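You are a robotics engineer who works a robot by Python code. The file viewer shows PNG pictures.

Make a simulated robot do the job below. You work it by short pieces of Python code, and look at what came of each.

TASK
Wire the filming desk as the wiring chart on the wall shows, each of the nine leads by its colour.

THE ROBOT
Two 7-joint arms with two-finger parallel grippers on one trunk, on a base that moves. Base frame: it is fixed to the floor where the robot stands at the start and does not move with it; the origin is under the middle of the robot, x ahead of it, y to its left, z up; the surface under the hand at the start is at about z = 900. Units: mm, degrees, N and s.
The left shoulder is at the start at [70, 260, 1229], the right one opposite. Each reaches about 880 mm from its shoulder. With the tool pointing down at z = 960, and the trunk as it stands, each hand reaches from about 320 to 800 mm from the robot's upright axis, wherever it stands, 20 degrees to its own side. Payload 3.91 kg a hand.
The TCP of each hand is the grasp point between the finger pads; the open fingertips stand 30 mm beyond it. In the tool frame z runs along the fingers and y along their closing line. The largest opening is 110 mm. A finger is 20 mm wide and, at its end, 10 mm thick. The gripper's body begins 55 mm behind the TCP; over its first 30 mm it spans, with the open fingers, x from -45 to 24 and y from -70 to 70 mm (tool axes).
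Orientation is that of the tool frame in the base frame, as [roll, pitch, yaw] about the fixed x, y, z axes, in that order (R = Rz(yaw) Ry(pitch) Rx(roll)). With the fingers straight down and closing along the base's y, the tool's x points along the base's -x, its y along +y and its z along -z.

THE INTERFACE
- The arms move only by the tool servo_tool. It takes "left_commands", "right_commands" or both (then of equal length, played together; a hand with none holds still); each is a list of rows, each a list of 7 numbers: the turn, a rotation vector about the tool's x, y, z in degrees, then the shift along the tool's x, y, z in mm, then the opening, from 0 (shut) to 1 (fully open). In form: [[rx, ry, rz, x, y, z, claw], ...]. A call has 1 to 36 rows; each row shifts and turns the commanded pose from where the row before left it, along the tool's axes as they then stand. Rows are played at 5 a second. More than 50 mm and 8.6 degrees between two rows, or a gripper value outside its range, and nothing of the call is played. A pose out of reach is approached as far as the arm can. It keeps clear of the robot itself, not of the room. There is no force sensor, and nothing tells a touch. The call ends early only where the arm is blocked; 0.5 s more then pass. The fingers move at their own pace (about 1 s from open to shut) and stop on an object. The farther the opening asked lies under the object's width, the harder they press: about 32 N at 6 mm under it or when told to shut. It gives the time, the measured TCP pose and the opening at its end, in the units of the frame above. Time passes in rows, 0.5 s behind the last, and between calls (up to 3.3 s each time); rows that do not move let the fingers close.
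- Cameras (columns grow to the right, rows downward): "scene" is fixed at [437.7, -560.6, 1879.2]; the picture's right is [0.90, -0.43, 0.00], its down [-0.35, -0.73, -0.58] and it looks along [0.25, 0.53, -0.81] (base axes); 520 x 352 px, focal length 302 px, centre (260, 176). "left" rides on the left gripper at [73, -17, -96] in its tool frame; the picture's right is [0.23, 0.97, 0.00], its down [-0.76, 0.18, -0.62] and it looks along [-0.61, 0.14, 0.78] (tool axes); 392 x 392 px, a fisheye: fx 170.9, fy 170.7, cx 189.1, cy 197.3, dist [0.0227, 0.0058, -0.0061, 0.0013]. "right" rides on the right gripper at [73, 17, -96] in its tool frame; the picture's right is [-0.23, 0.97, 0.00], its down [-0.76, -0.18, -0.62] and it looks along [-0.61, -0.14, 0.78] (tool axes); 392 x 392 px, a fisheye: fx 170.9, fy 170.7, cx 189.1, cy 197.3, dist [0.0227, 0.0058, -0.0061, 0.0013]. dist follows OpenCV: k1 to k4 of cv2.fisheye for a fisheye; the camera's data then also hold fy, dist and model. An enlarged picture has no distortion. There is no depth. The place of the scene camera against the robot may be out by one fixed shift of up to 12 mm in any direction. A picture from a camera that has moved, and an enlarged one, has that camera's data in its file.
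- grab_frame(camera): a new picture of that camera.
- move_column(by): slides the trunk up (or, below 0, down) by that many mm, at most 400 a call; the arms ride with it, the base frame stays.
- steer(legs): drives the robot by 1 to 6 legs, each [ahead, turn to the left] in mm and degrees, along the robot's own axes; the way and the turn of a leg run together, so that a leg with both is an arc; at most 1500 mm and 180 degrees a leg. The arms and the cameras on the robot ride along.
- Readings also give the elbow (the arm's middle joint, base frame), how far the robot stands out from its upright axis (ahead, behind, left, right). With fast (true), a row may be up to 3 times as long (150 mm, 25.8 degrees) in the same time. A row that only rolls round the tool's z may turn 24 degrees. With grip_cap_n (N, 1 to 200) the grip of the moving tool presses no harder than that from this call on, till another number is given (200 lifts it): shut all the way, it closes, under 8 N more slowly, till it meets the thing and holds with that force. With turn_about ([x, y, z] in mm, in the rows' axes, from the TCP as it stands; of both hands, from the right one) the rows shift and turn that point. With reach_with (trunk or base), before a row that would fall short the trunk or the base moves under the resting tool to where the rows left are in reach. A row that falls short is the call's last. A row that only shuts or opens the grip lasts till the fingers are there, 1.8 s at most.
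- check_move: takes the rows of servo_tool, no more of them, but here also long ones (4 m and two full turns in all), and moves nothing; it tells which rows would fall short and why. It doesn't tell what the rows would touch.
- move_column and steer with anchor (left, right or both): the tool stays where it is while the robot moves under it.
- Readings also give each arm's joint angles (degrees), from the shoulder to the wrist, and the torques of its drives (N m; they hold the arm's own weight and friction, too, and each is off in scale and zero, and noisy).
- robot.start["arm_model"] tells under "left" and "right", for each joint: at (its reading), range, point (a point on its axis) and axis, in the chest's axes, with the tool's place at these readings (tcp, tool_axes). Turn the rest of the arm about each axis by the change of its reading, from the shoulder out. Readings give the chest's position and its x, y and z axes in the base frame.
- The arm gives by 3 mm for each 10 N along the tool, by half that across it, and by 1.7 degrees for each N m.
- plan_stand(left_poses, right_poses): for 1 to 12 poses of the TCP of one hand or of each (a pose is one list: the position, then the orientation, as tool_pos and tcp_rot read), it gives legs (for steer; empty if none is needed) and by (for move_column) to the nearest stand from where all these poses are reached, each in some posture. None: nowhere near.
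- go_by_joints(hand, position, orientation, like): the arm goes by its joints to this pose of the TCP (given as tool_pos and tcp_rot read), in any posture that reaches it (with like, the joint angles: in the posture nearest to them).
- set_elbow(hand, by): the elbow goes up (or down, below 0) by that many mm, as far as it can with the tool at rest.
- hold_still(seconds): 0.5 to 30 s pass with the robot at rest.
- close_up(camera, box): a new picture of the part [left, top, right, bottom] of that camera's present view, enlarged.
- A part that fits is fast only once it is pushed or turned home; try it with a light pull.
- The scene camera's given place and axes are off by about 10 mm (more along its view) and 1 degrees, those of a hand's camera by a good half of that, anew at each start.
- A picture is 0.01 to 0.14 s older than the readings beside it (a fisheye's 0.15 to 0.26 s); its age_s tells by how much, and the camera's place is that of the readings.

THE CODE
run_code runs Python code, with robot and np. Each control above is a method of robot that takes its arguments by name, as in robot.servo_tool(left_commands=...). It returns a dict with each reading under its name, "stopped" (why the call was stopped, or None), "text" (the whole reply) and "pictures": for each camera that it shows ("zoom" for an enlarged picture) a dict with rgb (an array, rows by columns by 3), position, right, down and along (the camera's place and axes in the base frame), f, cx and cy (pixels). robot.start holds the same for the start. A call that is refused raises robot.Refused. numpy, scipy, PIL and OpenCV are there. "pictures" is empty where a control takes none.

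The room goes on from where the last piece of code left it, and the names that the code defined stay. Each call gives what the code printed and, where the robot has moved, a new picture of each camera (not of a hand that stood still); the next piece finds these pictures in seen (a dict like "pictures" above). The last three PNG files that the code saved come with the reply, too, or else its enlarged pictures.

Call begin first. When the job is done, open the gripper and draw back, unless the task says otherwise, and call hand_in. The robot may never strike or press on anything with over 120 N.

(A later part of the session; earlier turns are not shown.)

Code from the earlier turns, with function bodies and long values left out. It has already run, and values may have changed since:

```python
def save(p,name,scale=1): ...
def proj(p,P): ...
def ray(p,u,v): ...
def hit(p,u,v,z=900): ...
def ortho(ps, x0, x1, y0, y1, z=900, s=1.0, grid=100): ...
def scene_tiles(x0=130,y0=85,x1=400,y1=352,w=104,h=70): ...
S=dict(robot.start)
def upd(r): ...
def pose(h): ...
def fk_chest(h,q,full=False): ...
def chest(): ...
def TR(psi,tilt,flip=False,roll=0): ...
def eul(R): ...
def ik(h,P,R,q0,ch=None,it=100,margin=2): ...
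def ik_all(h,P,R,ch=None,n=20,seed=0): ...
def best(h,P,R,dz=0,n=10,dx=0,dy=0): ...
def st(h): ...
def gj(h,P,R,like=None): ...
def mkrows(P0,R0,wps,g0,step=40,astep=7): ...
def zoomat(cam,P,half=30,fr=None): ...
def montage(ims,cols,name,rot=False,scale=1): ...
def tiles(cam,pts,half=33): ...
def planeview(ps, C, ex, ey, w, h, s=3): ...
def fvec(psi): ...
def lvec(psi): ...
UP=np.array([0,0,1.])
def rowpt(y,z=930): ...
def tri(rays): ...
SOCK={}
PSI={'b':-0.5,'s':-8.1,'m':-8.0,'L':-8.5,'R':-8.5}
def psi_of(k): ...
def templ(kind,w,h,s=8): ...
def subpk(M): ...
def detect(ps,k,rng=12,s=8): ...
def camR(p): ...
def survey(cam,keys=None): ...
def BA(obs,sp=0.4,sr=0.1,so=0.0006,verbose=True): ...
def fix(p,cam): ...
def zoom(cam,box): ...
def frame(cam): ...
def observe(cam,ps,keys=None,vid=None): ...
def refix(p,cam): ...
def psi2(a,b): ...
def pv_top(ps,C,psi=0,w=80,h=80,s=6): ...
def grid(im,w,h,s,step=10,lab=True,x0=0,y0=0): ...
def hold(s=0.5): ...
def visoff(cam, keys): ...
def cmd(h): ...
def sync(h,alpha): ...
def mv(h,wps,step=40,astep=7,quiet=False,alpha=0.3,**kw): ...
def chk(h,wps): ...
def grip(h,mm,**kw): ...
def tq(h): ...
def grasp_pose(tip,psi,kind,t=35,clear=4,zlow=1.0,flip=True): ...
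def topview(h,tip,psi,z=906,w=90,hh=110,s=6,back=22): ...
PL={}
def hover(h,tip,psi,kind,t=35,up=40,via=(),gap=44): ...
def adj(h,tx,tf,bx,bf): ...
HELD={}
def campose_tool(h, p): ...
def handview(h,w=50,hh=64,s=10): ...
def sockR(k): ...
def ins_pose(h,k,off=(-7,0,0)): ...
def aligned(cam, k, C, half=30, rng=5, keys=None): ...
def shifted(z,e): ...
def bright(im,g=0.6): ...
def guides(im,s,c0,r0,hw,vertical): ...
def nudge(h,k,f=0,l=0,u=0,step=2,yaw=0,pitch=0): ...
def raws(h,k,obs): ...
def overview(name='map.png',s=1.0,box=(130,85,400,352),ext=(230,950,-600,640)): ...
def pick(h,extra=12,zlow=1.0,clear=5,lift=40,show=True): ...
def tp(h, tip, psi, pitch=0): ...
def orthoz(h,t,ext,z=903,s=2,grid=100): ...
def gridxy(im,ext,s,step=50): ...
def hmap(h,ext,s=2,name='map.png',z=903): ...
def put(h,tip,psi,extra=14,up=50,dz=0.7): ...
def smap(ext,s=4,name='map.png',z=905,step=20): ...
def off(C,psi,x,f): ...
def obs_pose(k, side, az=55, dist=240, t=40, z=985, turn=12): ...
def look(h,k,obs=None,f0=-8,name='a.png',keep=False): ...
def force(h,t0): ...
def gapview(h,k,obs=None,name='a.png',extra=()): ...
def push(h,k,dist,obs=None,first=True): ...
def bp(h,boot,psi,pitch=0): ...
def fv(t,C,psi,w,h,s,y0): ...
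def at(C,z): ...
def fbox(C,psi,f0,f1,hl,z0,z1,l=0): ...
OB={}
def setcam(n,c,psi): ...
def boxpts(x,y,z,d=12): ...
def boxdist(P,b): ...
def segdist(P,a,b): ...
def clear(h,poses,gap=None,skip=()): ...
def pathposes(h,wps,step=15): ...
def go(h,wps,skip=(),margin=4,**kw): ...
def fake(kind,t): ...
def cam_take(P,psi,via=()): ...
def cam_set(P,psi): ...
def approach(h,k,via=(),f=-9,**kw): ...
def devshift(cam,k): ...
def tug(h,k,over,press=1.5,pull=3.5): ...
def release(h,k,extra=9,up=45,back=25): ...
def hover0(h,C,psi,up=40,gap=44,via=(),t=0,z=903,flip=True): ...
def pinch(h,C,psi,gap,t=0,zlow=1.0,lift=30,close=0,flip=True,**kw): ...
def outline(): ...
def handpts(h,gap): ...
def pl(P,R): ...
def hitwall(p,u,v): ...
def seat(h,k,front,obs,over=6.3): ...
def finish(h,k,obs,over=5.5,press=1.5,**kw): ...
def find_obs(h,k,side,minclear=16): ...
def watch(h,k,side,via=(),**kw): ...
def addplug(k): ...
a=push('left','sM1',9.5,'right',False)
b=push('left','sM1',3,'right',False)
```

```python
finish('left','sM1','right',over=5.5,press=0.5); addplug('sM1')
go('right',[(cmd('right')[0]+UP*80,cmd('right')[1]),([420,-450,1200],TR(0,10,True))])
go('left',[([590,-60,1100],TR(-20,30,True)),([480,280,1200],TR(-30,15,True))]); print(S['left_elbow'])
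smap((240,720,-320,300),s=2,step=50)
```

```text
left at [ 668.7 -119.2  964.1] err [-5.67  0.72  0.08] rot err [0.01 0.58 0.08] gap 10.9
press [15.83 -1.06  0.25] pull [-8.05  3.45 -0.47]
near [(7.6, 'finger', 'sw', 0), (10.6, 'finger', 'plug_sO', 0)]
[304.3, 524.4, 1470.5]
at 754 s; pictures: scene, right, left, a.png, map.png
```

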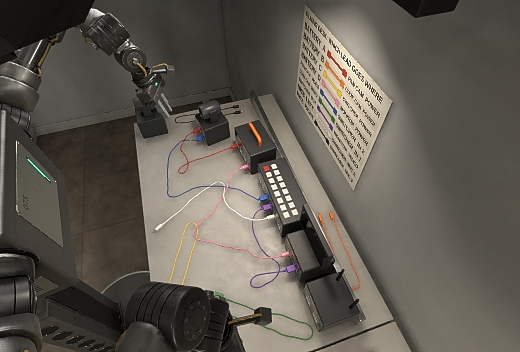

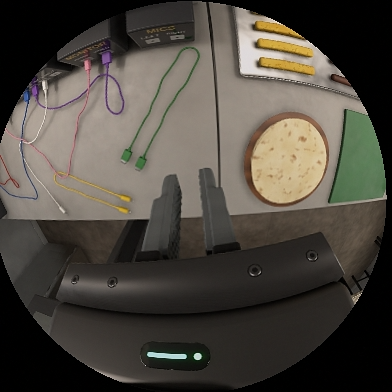

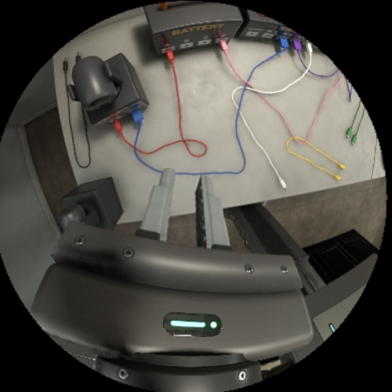

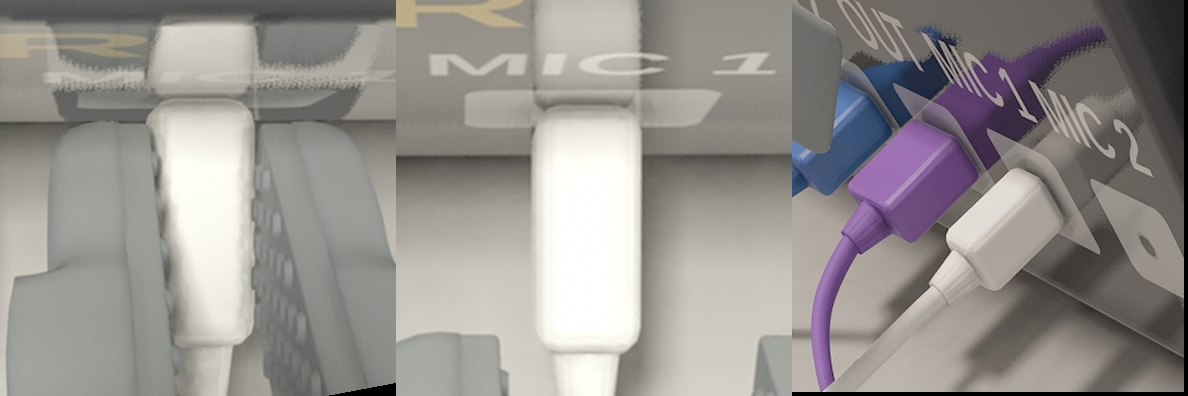

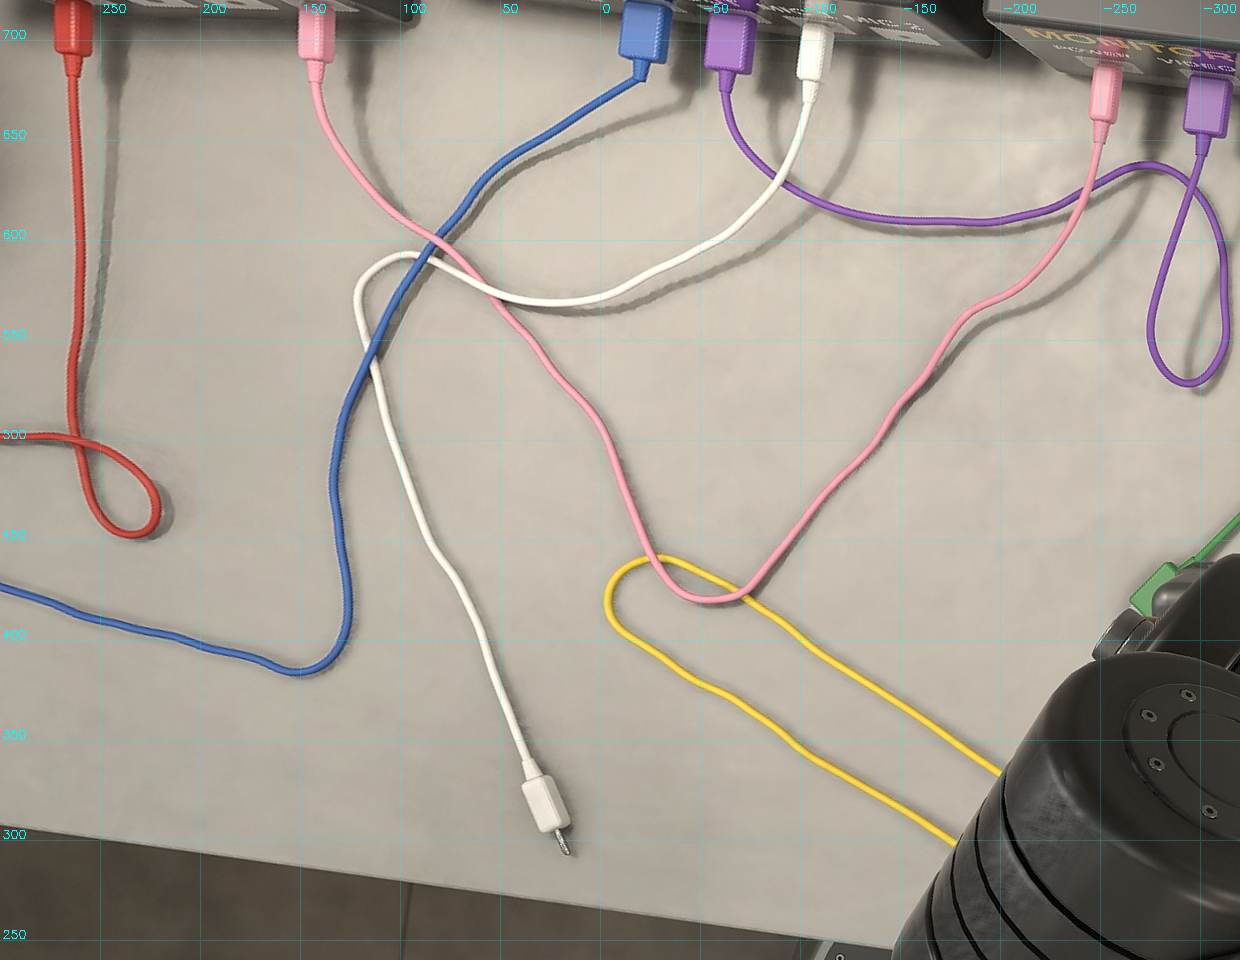

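```python
via=[([440,-250,1130],TR(-70,10,True)),([400,-50,1080],TR(-140,25,True))]
for t in(35,30,25,20):
    P,R=grasp_pose([293,16],-154,'a',t,6); print(t,chk('right',via+[(P+UP*40,R),(P,R)]))
```

```text
35 every row is in reach
30 every row is in reach
25 every row is in reach
20 every row is in reach
at 754 s; pictures: scene
```

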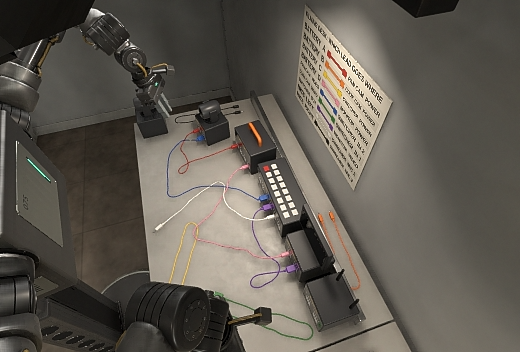

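```python
hover('right',[293,16],-154,'a',t=33,via=via,gap=40); st('right'); print(S['right_elbow'])
```

```text
right [341.5  40.3 971.5] [-179.8  -33.1 -154.1] gap 39.7 q [91.2, -19.7, -120.2, 79.5, -70.8, 38.0, 160.4]
[416.6, -105.2, 1316.5]
at 760 s; pictures: scene, right, top.png
```

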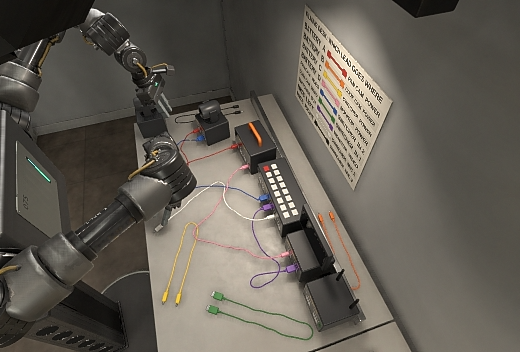

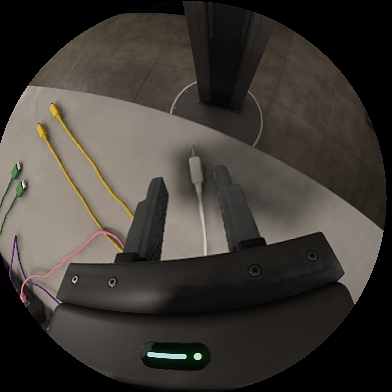

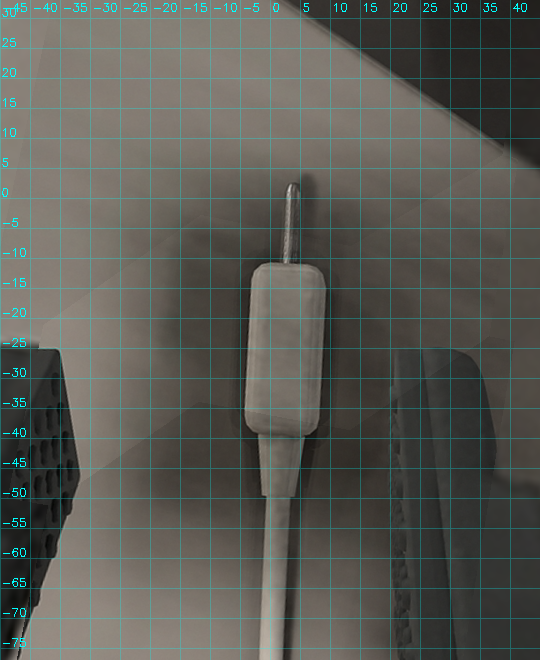

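```python
adj('right',3.8,2.8,1.3,-49.5); pick('right',clear=5.5,show=False,lift=50)
go('right',[bp('right',[380,-50,1040],-130),bp('right',[420,-220,1100],-90),bp('right',[480,-380,1160],-45,-5),bp('right',[540,-440,1200],-15,-5)],step=18); hold(1)
save(zoomat('left',[540,-100,910],50),'a.png',2)
```

```text
picked; err at grasp [-0.35  0.84  1.99] gap 10.8
at 775 s; pictures: scene, right, a.png
```

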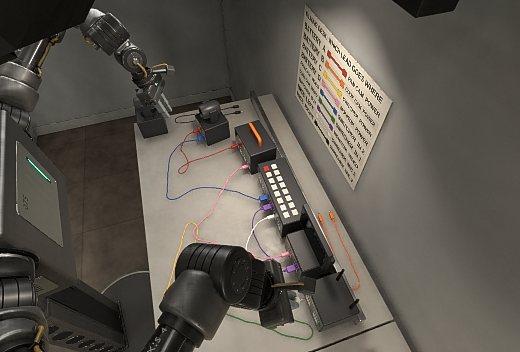

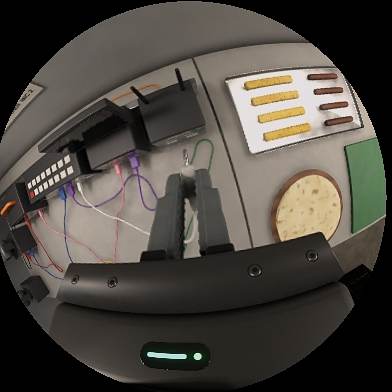

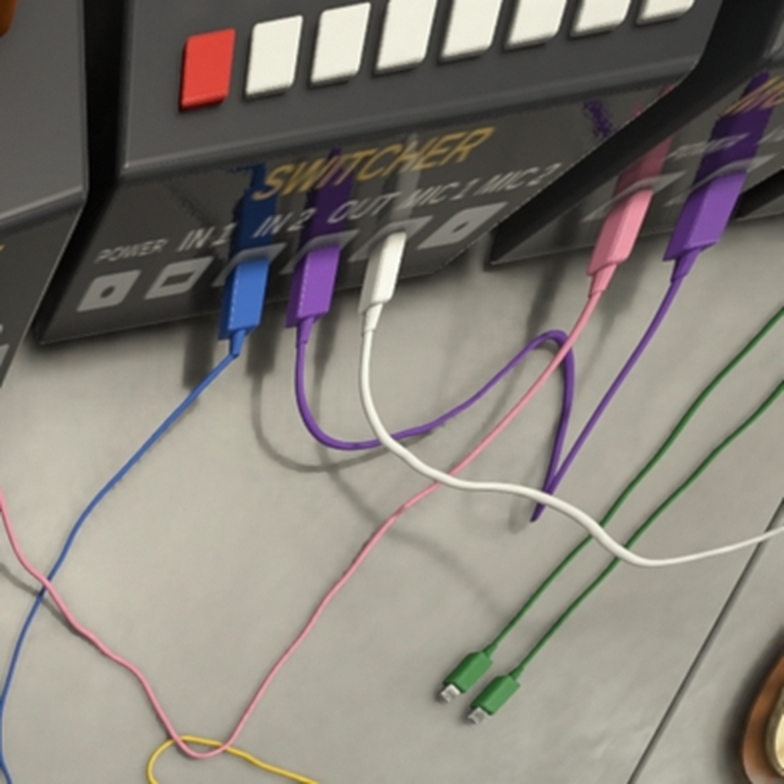

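```python
approach('right','L',via=[bp('right',[560,-420,1090],-10),bp('right',[565,-405,990],-8.6)])
watch('left','L',1,via=[([520,100,1150],TR(-45,25,True))])
o=look('right','L','left'); print(S['right_elbow'],S['left_elbow'])
```

```text
watch from [ 585.61 -133.64  980.  ] [180.0, -54.999999999999986, -56.584899424778854]
right det shift [-1.4   2.4  -0.09] scores 0.75 0.97 cam at [-37. -16. 141.] 
left det shift [ 0.35  1.09 -1.75] scores 0.93 0.97 cam at [-122.  305.  167.] u_true=u_seen+0.55*l
[323.2, -540.1, 1317.4] [435.7, 267.6, 1231.9]
at 783 s; pictures: scene, right, left, a.png
```

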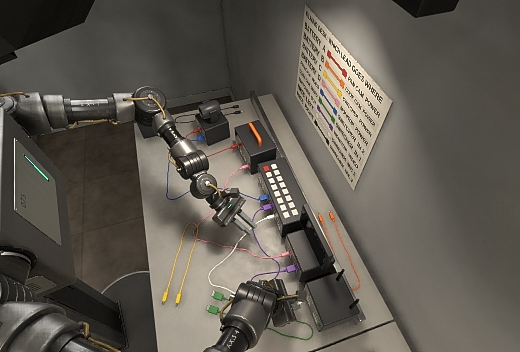

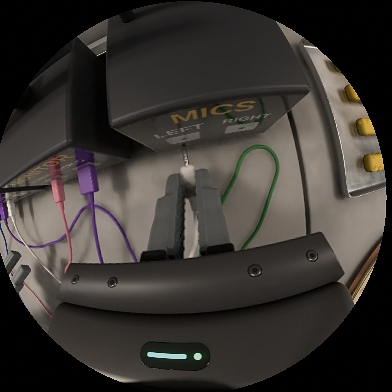

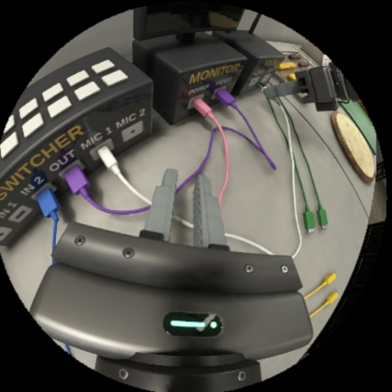

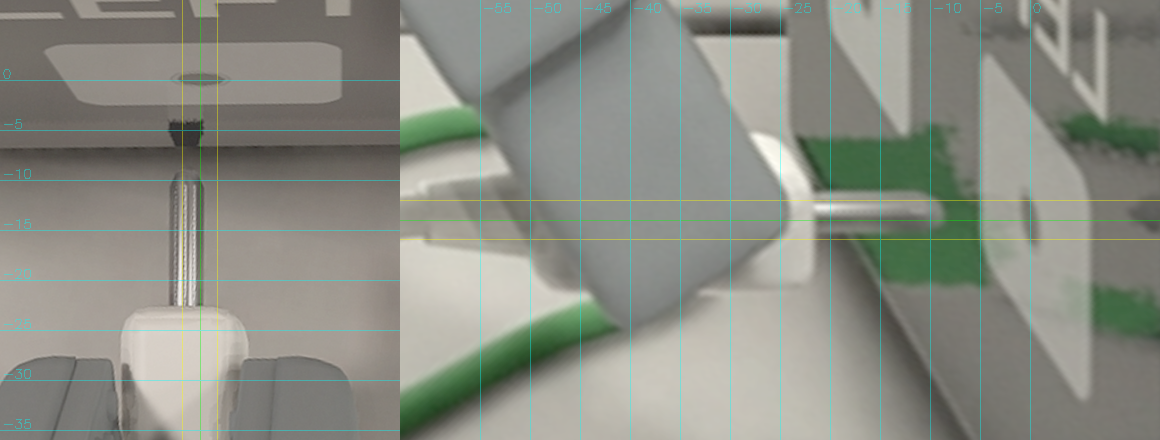

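```python
nudge('right','L',2,-1.4,-1.6); o=look('right','L','left')
```

```text
right det shift [-0.71  1.3  -0.03] scores 0.93 0.97 cam at [-37. -17. 140.] 
left det shift [ 0.37  1.11 -1.75] scores 0.93 0.97 cam at [-122.  305.  167.] u_true=u_seen+0.55*l
at 784 s; pictures: scene, a.png
```

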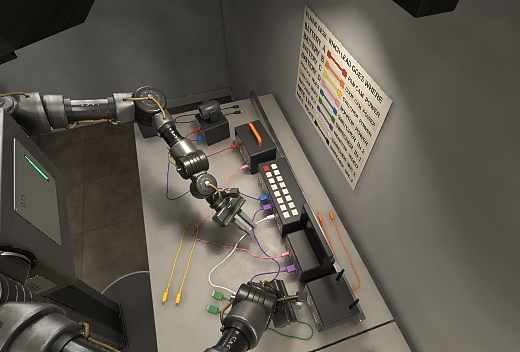

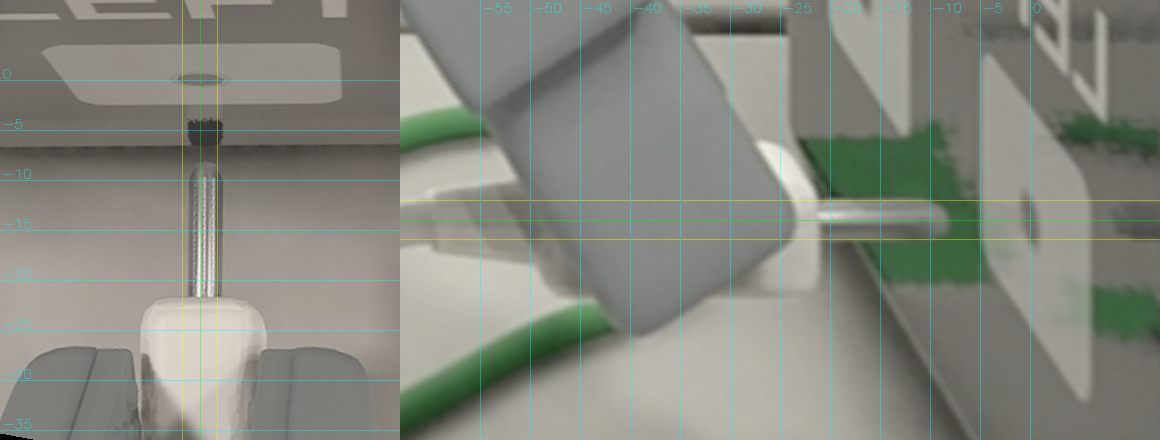

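```python
nudge('right','L',4,0.5,0.1); o=look('right','L','left')
```

```text
right raw shift [-1.46  2.11 -0.06] scores 0.32 0.16 cam at [-32. -18. 139.] 
left det shift [ 0.43  1.05 -1.61] scores 0.90 0.93 cam at [-122.  305.  167.] u_true=u_seen+0.55*l
at 786 s; pictures: scene, right, a.png
```

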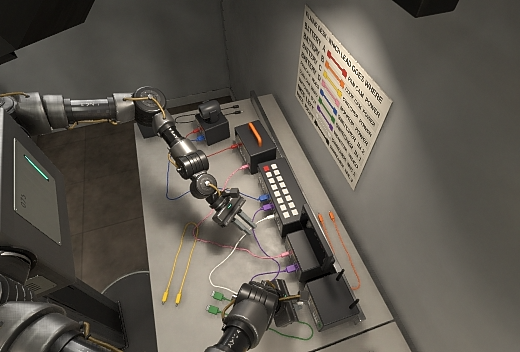

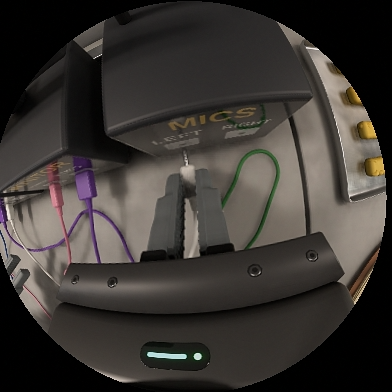

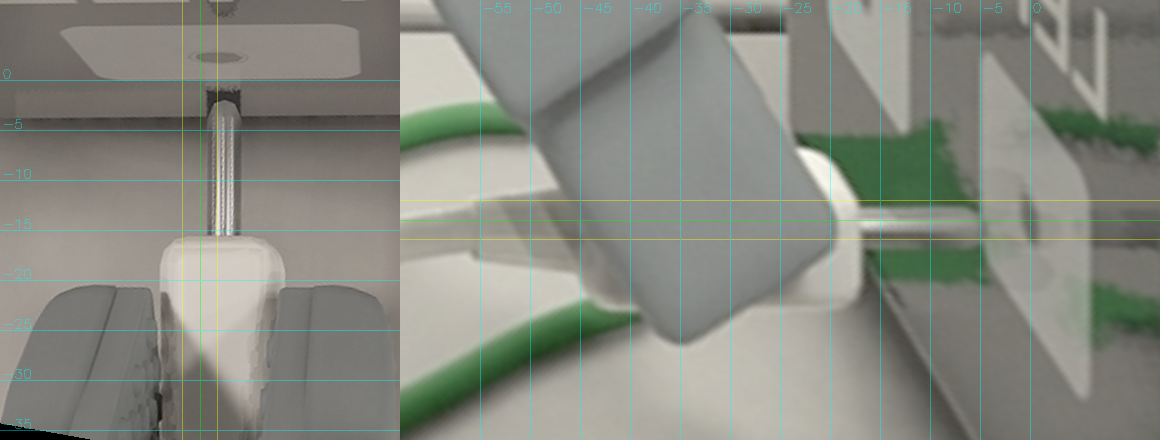

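```python
nudge('right','L',0,0.6,1.1); o=look('right','L','left')
```

```text
right det shift [0.11 2.07 0.27] scores 0.95 0.96 cam at [-34. -17. 140.] 
left det shift [ 0.42  1.09 -1.69] scores 0.90 0.93 cam at [-122.  305.  167.] u_true=u_seen+0.55*l
at 787 s; pictures: scene, a.png
```

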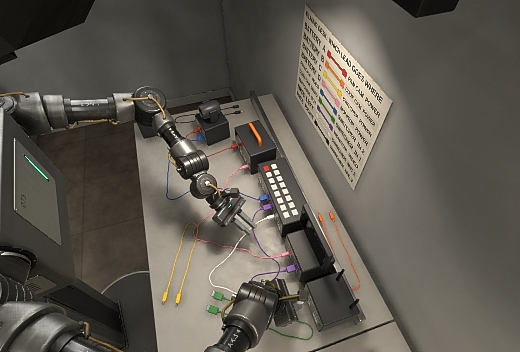

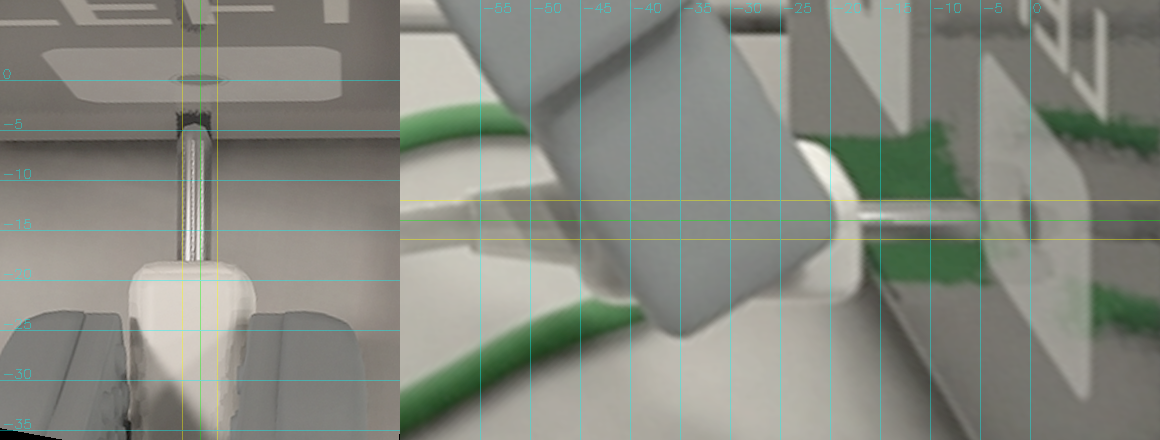

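```python
a=push('right','L',12,'left'); montage(a,2,'a.png')
```

```text
lag [-1.01 -1.67 -0.  ] force [1.23 0.43 3.03]
at 789 s; pictures: scene, right, a.png
```

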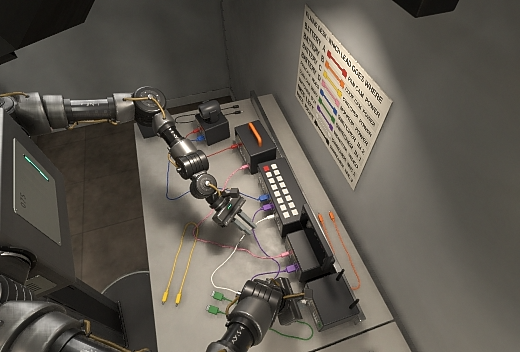

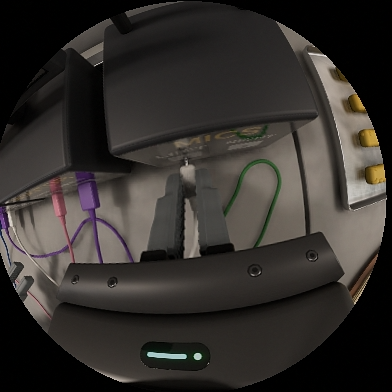

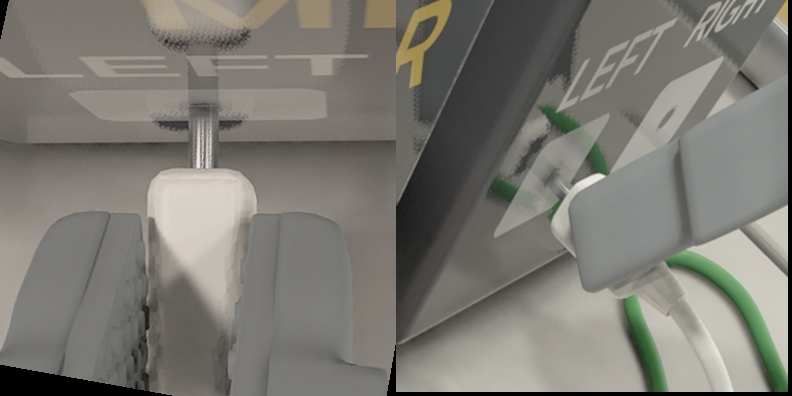

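```python
a=push('right','L',9.5,'left',False); b=push('right','L',3,'left',False); montage(a+b,4,'a.png')
```

```text
right at [ 623.4 -410.9  965.2] err [-4.14  1.02  0.2 ] rot err [0.09 0.22 0.16] gap 10.7
lag [-4.25  0.39  0.2 ] force [ 4.82 -0.5   4.18]
right at [ 625.2 -410.5  965. ] err [-5.31  1.87 -0.  ] rot err [0.04 0.43 0.  ] gap 10.7
lag [-5.53  1.05 -0.  ] force [ 6.56 -0.35  4.56]
at 792 s; pictures: scene, right, a.png
```

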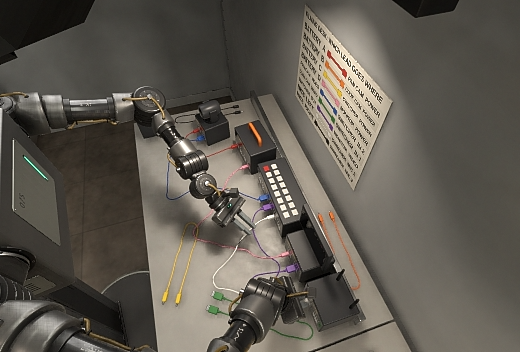

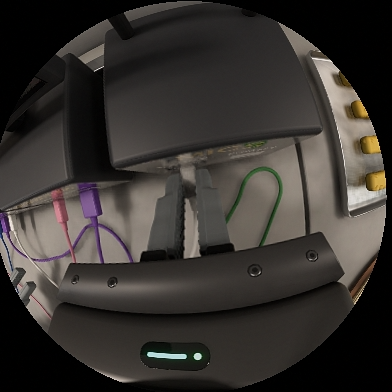

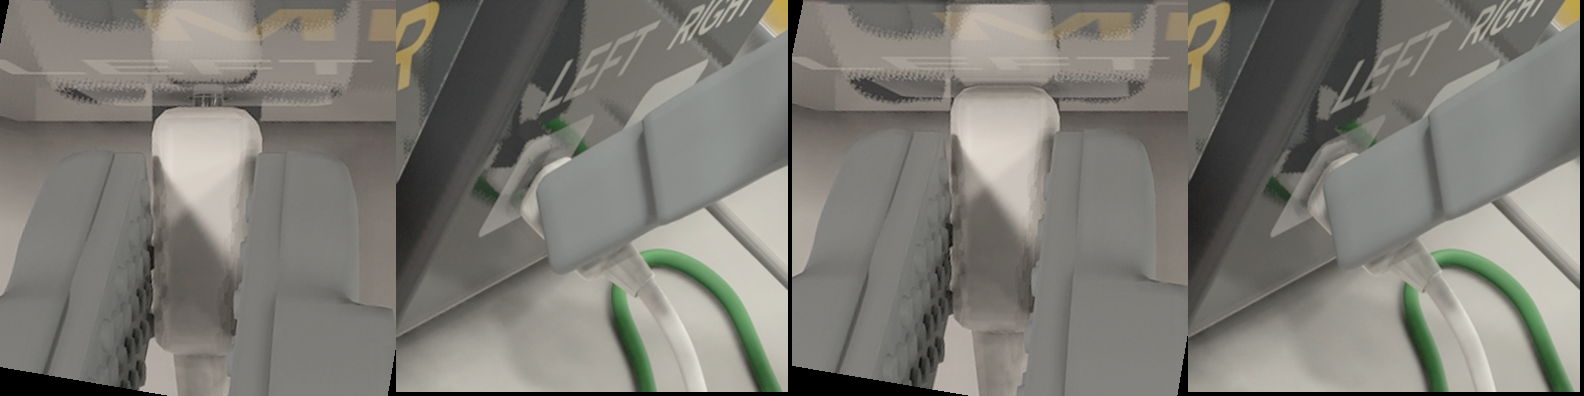

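```python
finish('right','L','left',over=5.5,press=2); addplug('L')
go('left',[(cmd('left')[0]+UP*80,cmd('left')[1]),([500,120,1180],TR(-60,20,True))])
go('right',[([560,-420,1100],TR(-8,30,True)),([420,-480,1200],TR(-30,10,True))])
for h in('left','right'):
    HELD[h]=fake('dc',35); P,R=grasp_pose([298,-254],-122,'dc',35)
    print(h,chk(h,[(P+UP*100,R),(P,R),(P+UP*150,R),tp(h,[600,100,1080],-20),ins_pose(h,'bC',(12,0,0))])); HELD.pop(h)
```

```text
right at [ 625.2 -410.6  965.1] err [-7.29  2.07  0.1 ] rot err [0.05 0.53 0.2 ] gap 10.7
press [ 7.83 -0.66  6.26] pull [-4.    0.79  2.83]
near [(8.9, 'finger', 'mic', 0), (45.4, 'finger', 'mon', 0)]
left every row is in reach
right right hand would fall short: row 10, 11, 12, 13, 14 (row 10: the arm would meet the robot's body; short by 17.0 mm and 4.0 degrees; no clear posture reaches the last pose from here; it does with the base 300.0 mm ahead and 0.0 to the left; with reach_with the robot looks for a place from which the rows are in reach)
at 805 s; pictures: scene, right, left, a.png
```

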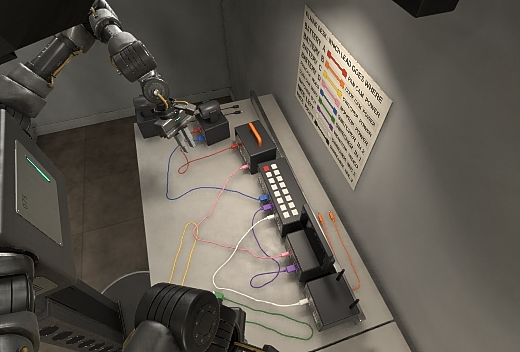

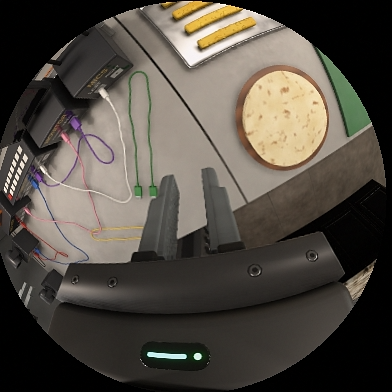

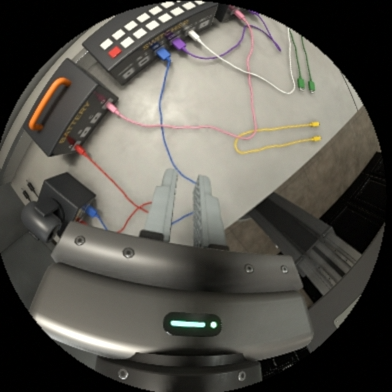

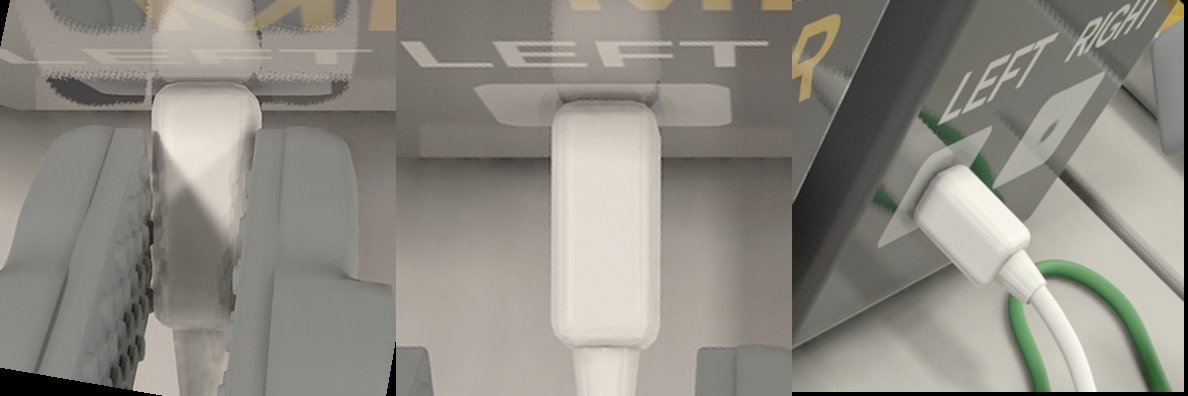

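```python
import inspect
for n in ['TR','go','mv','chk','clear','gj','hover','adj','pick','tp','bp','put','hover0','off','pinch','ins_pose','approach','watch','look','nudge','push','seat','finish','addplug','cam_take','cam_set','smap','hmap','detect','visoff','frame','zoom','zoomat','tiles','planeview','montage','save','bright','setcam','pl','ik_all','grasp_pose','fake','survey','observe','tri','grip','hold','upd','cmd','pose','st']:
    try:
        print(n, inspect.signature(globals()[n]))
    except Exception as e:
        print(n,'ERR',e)
print(OB.keys())
for k,v in SOCK.items(): print(k,np.round(v,1))
print(PSI)
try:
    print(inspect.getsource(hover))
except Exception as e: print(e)
smap((200,950,-650,650),1.0,100)
```

```text
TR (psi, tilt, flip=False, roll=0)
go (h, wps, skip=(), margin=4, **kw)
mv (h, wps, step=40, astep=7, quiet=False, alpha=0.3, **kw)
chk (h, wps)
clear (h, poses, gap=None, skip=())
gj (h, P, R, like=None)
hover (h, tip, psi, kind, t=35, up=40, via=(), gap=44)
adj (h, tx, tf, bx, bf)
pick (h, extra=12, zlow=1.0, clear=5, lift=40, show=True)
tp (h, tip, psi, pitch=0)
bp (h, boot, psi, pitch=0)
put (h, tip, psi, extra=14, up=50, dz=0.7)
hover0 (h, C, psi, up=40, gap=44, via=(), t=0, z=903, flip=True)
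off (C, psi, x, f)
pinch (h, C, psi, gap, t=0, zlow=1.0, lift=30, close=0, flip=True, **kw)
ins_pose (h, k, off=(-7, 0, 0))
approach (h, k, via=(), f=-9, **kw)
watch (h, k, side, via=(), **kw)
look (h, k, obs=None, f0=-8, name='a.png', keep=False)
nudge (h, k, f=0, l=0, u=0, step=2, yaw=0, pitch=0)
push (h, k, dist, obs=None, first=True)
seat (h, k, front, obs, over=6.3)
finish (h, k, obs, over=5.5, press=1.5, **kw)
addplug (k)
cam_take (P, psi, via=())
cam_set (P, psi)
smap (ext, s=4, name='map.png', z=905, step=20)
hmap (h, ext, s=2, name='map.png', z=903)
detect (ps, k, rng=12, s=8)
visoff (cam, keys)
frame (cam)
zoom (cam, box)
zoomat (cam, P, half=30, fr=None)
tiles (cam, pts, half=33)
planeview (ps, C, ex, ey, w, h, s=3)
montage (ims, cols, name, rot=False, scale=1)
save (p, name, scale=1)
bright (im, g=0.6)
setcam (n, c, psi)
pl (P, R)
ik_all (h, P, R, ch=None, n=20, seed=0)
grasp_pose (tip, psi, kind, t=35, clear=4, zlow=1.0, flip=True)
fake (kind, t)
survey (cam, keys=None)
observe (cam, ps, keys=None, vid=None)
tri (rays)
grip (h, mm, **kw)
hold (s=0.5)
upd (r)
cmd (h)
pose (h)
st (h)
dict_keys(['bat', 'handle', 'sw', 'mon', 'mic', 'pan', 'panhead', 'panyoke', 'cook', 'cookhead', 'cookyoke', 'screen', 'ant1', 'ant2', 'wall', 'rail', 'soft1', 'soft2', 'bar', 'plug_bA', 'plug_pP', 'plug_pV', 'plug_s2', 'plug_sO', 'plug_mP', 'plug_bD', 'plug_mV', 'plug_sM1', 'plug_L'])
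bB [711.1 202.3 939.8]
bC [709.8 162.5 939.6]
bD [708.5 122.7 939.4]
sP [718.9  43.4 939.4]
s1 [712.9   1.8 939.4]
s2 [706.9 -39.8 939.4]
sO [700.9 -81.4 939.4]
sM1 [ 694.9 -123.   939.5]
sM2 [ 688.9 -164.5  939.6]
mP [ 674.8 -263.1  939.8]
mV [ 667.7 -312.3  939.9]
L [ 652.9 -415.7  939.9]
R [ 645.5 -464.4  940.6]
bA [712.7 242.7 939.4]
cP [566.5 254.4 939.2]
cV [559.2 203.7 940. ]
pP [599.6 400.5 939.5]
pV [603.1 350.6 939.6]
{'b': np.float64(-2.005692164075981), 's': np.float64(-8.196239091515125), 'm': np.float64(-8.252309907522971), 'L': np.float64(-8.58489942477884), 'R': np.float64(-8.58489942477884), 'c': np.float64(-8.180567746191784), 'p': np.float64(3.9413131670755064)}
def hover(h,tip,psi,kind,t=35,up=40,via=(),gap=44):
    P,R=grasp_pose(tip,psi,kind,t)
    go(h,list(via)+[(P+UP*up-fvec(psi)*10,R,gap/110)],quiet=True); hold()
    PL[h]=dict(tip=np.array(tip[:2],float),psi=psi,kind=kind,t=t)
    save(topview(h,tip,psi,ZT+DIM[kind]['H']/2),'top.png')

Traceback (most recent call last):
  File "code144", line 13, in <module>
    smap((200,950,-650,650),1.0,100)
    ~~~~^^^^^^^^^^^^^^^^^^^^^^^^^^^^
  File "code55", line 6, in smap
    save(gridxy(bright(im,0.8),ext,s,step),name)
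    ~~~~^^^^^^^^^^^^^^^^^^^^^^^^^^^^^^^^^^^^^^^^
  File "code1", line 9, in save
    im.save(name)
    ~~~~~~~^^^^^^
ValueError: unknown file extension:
at 805 s; pictures: 2487_zoom.png, 2488_zoom.png, 2489_zoom.png
```

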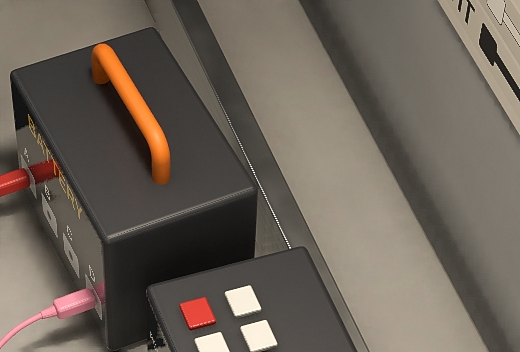

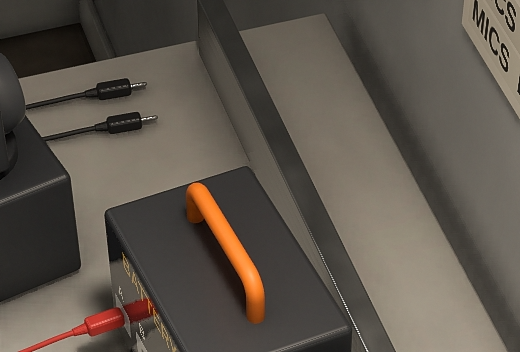

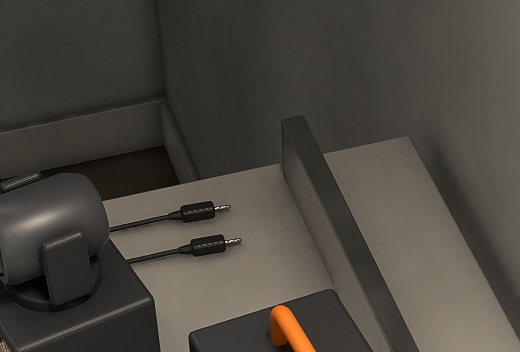

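```python
for k,v in OB.items(): print(k,v)
smap((220,950,-650,650),1.2,'map.png',905,50)
```

```text
bat (array([768.02, 180.7 ]), np.float64(-2.005692164075981), 57.5, 83, 900, 1030)
handle (array([765.52, 180.79]), np.float64(-2.005692164075981), 15.0, 60, 1030, 1075)
sw (array([758.33, -68.38]), np.float64(-8.196239091515125), 55.0, 133, 900, 1010)
mon (array([ 725.65, -295.63]), np.float64(-8.252309907522971), 55.0, 63, 900, 1006)
mic (array([ 703.6 , -448.29]), np.float64(-8.58489942477884), 55.0, 57, 900, 1006)
pan (array([656.21, 379.35]), np.float64(3.9413131670755064), 56.0, 56, 900, 1005)
panhead (array([654.21, 379.21]), np.float64(3.9413131670755064), 46.0, 31, 1000, 1082)
panyoke (array([656.21, 379.35]), np.float64(3.9413131670755064), 17.0, 42, 1000, 1068)
cook (array([426., 538.]), -7, 56.0, 56, 900, 1005)
cookhead (array([424.01, 538.24]), -7, 46.0, 31, 1000, 1082)
cookyoke (array([426., 538.]), -7, 17.0, 42, 1000, 1068)
screen (array([ 738.99, -292.14]), np.float64(-8.252309907522971), 15.0, 100, 1006, 1145)
ant1 (array([ 746., -415.]), 0, 7.0, 7, 1000, 1088)
ant2 (array([ 735., -493.]), 0, 7.0, 7, 1000, 1088)
wall (array([1006.59,   -6.35]), -7.3, 50.0, 1200, 800, 2000)
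rail (array([835.42,  -1.21]), -7.3, 9.5, 550, 900, 942)
soft1 (array([580., 810.]), 0, 200.0, 300, 1320, 1560)
soft2 (array([580., 740.]), 0, 200.0, 350, 1560, 2300)
bar (array([848.88, -18.28]), -7, 150.0, 420, 1700, 1800)
plug_bA (array([687.67, 243.58]), np.float64(-2.005692164075981), 25.0, 6.0, 930, 946)
plug_pP (array([574.68, 398.83]), np.float64(3.9413131670755064), 25.0, 6.0, 930, 946)
plug_pV (array([578.12, 348.87]), np.float64(3.9413131670755064), 25.0, 10.0, 930, 946)
plug_s2 (array([682.17, -36.25]), np.float64(-8.196239091515125), 25.0, 10.0, 930, 946)
plug_sO (array([676.18, -77.83]), np.float64(-8.196239091515125), 25.0, 10.0, 930, 946)
plug_mP (array([ 650.04, -259.56]), np.float64(-8.252309907522971), 25.0, 6.0, 930, 946)
plug_bD (array([683.47, 123.59]), np.float64(-2.005692164075981), 25.0, 6.0, 930, 946)
plug_mV (array([ 642.91, -308.74]), np.float64(-8.252309907522971), 25.0, 10.0, 930, 946)
plug_sM1 (array([ 670.15, -119.44]), np.float64(-8.196239091515125), 25.0, 6.0, 930, 946)
plug_L (array([ 628.17, -412.  ]), np.float64(-8.58489942477884), 25.0, 6.0, 930, 946)
at 805 s; pictures: map.png
```

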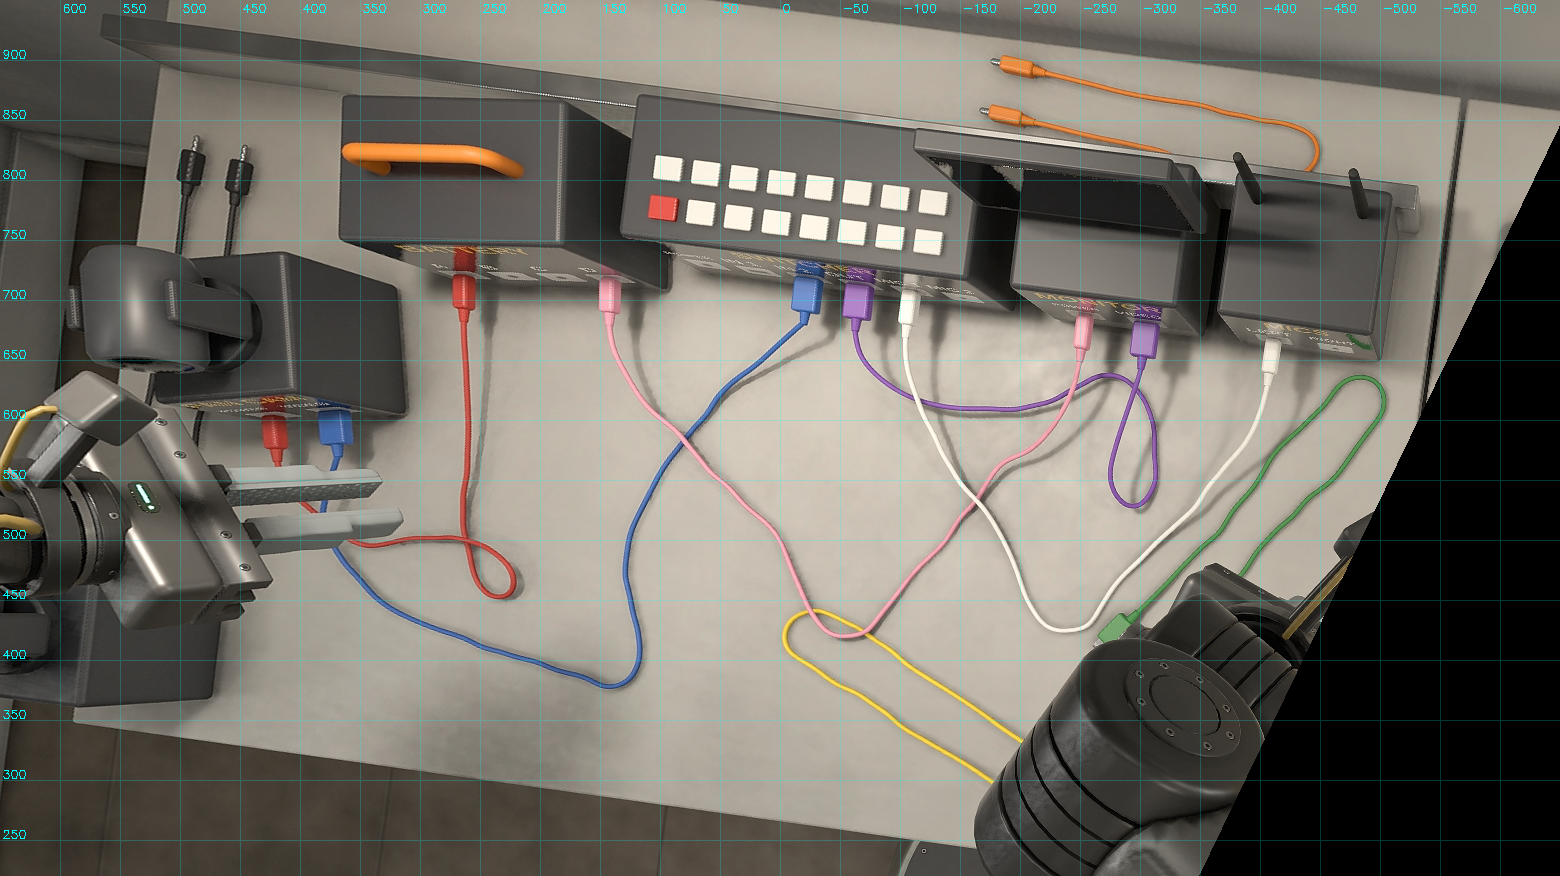

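```python
st('left'); st('right'); print(S['right_elbow'],S['left_elbow'])
hover('left',[298,-254],-122,'dc',via=[(np.array([400,-80,1130.]),TR(-100,28,True))])
st('left')
```

```text
left [ 501.  118. 1181.] [-179.9  -20.2  -59.9] gap 16.6 q [114.5, 29.7, -104.8, 117.3, -60.2, 7.9, -59.3]
right [ 420.2 -478.3 1199. ] [-179.9  -10.1  -30. ] gap 21.0 q [144.6, 65.6, -133.7, 121.5, -84.3, 11.1, -11.2]
[190.1, -589.6, 1462.6] [383.7, 421.7, 1466.2]
left [ 322.5 -213.6  968.4] [ 179.8  -34.8 -121.8] gap 43.9 q [83.0, -15.0, -112.3, 87.7, -36.5, 5.9, -108.9]
at 809 s; pictures: scene, left, top.png
```

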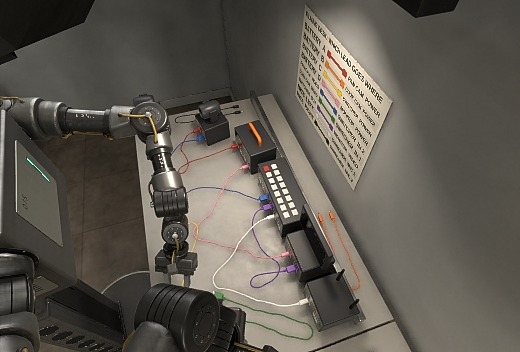

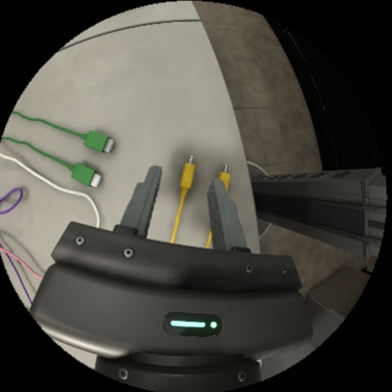

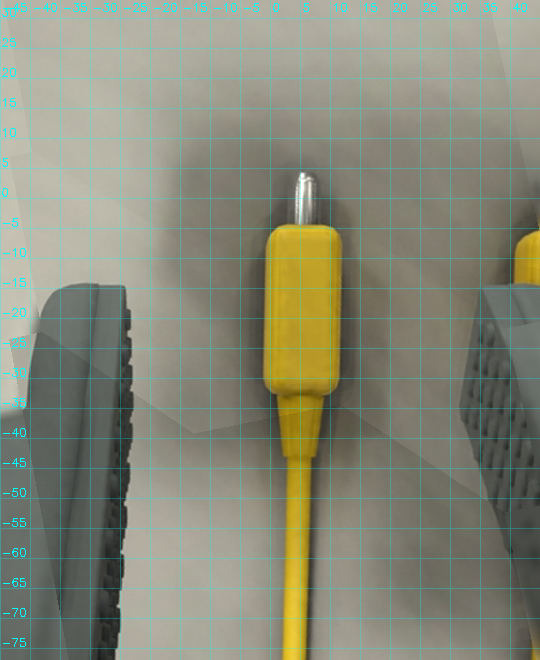

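```python
adj('left',6.0,4.0,5.0,-43)
pick('left',extra=12,clear=5.5,show=False,lift=60)
print(PL['left'])
P,R=cmd('left')
save(frame('left'),'hand.png',2)
```

```text
picked; err at grasp [-0.15  0.13 -0.41] gap 10.8
{'tip': array([ 290.79, -254.21]), 'psi': np.float64(-123.21887523513129), 'kind': 'dc', 't': 35}
at 816 s; pictures: scene, left, hand.png
```

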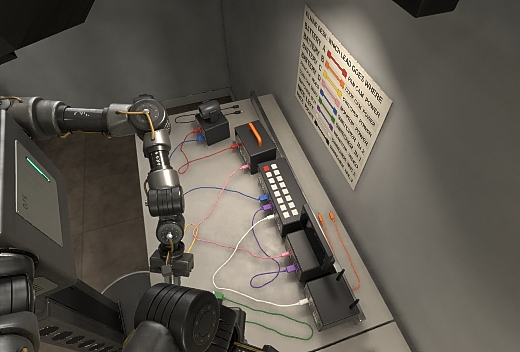

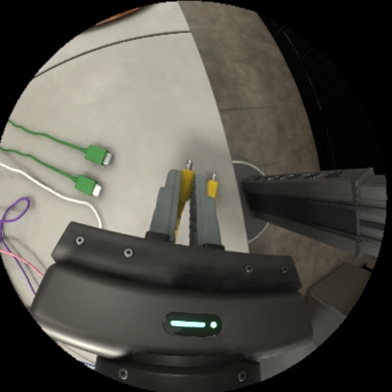

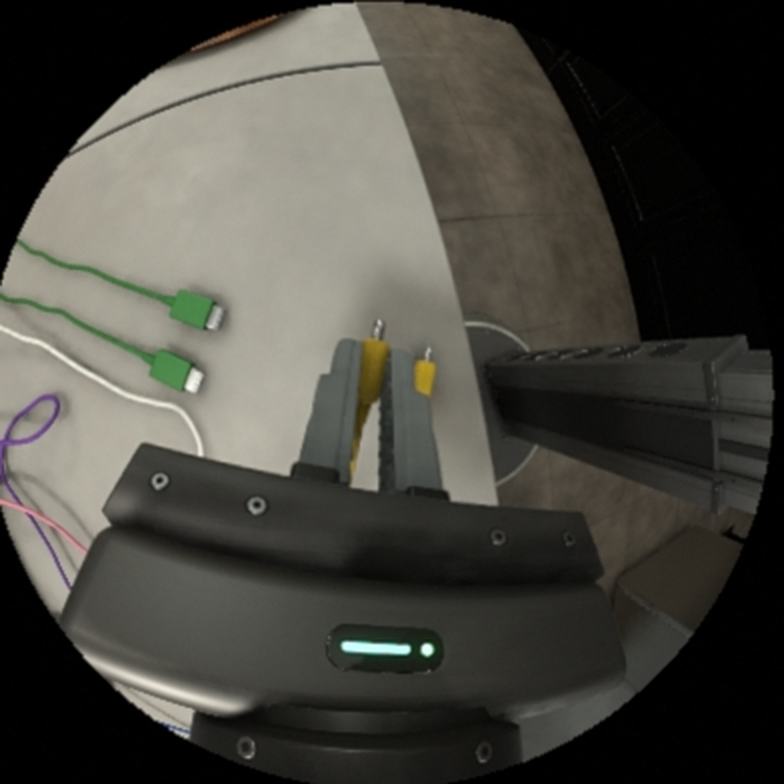

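```python
h='left'
go(h,[bp(h,[325,-190,1080],-115),bp(h,[340,-150,1190],-95),bp(h,[410,-60,1180],-50)],step=25)
approach(h,'bC',via=[bp(h,[520,110,1090],-10),bp(h,[580,165,1000],-2)])
watch('right','bC',-1,via=[(np.array([480,-250,1200.]),TR(20,20,True))])
o=look('left','bC','right')
```

```text
watch from [ 591.8  -102.39  980.  ] [-179.99999999999997, -54.999999999999986, 45.99430783592401]
left det shift [ 0.25 -0.55  0.11] scores 0.92 0.90 cam at [-37.  14. 152.] 
right det shift [0.15 0.32 0.73] scores 0.36 0.93 cam at [-117. -302.  156.] u_true=u_seen+-0.52*l
at 830 s; pictures: scene, right, left, a.png
```

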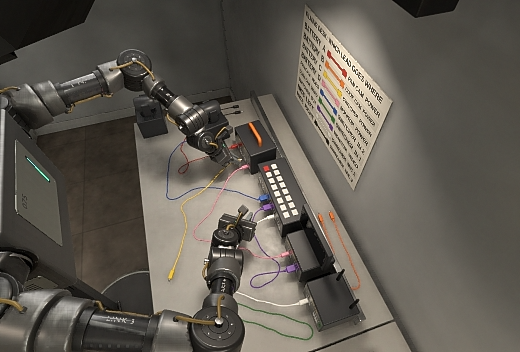

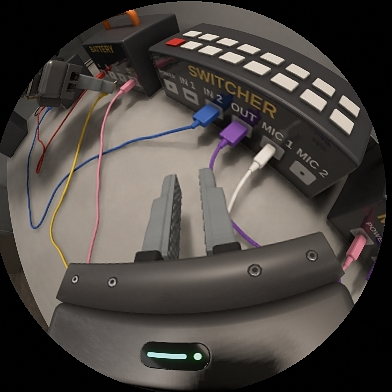

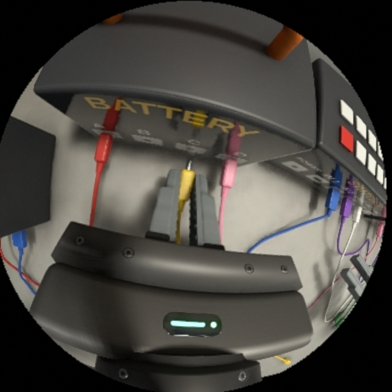

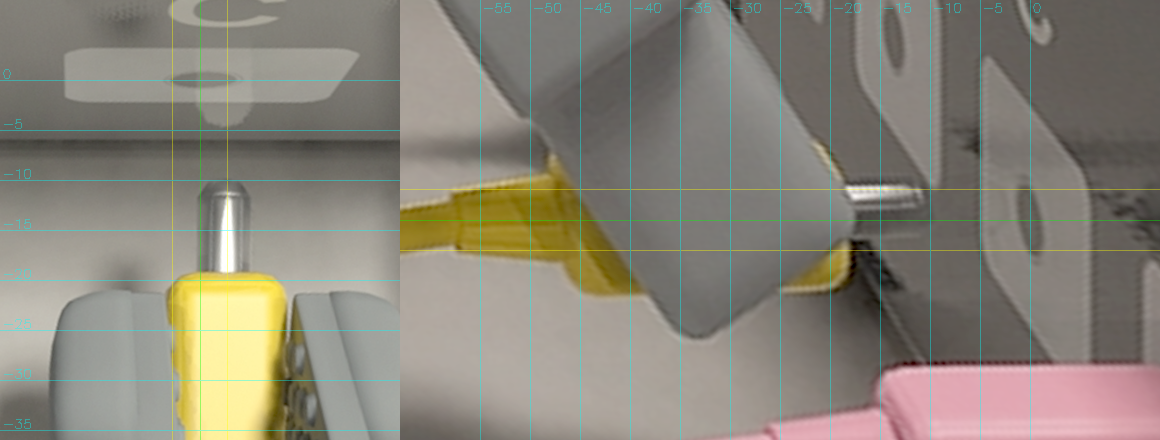

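```python
nudge('left','bC',f=6,l=2.1,u=-1.8)
o=look('left','bC','right')
```

```text
left raw shift [ 0.42 -0.39  0.13] scores 0.79 0.66 cam at [-32.  16. 151.] 
right det shift [0.28 0.25 0.69] scores 0.30 0.89 cam at [-117. -302.  156.] u_true=u_seen+-0.52*l
at 832 s; pictures: scene, left, a.png
```

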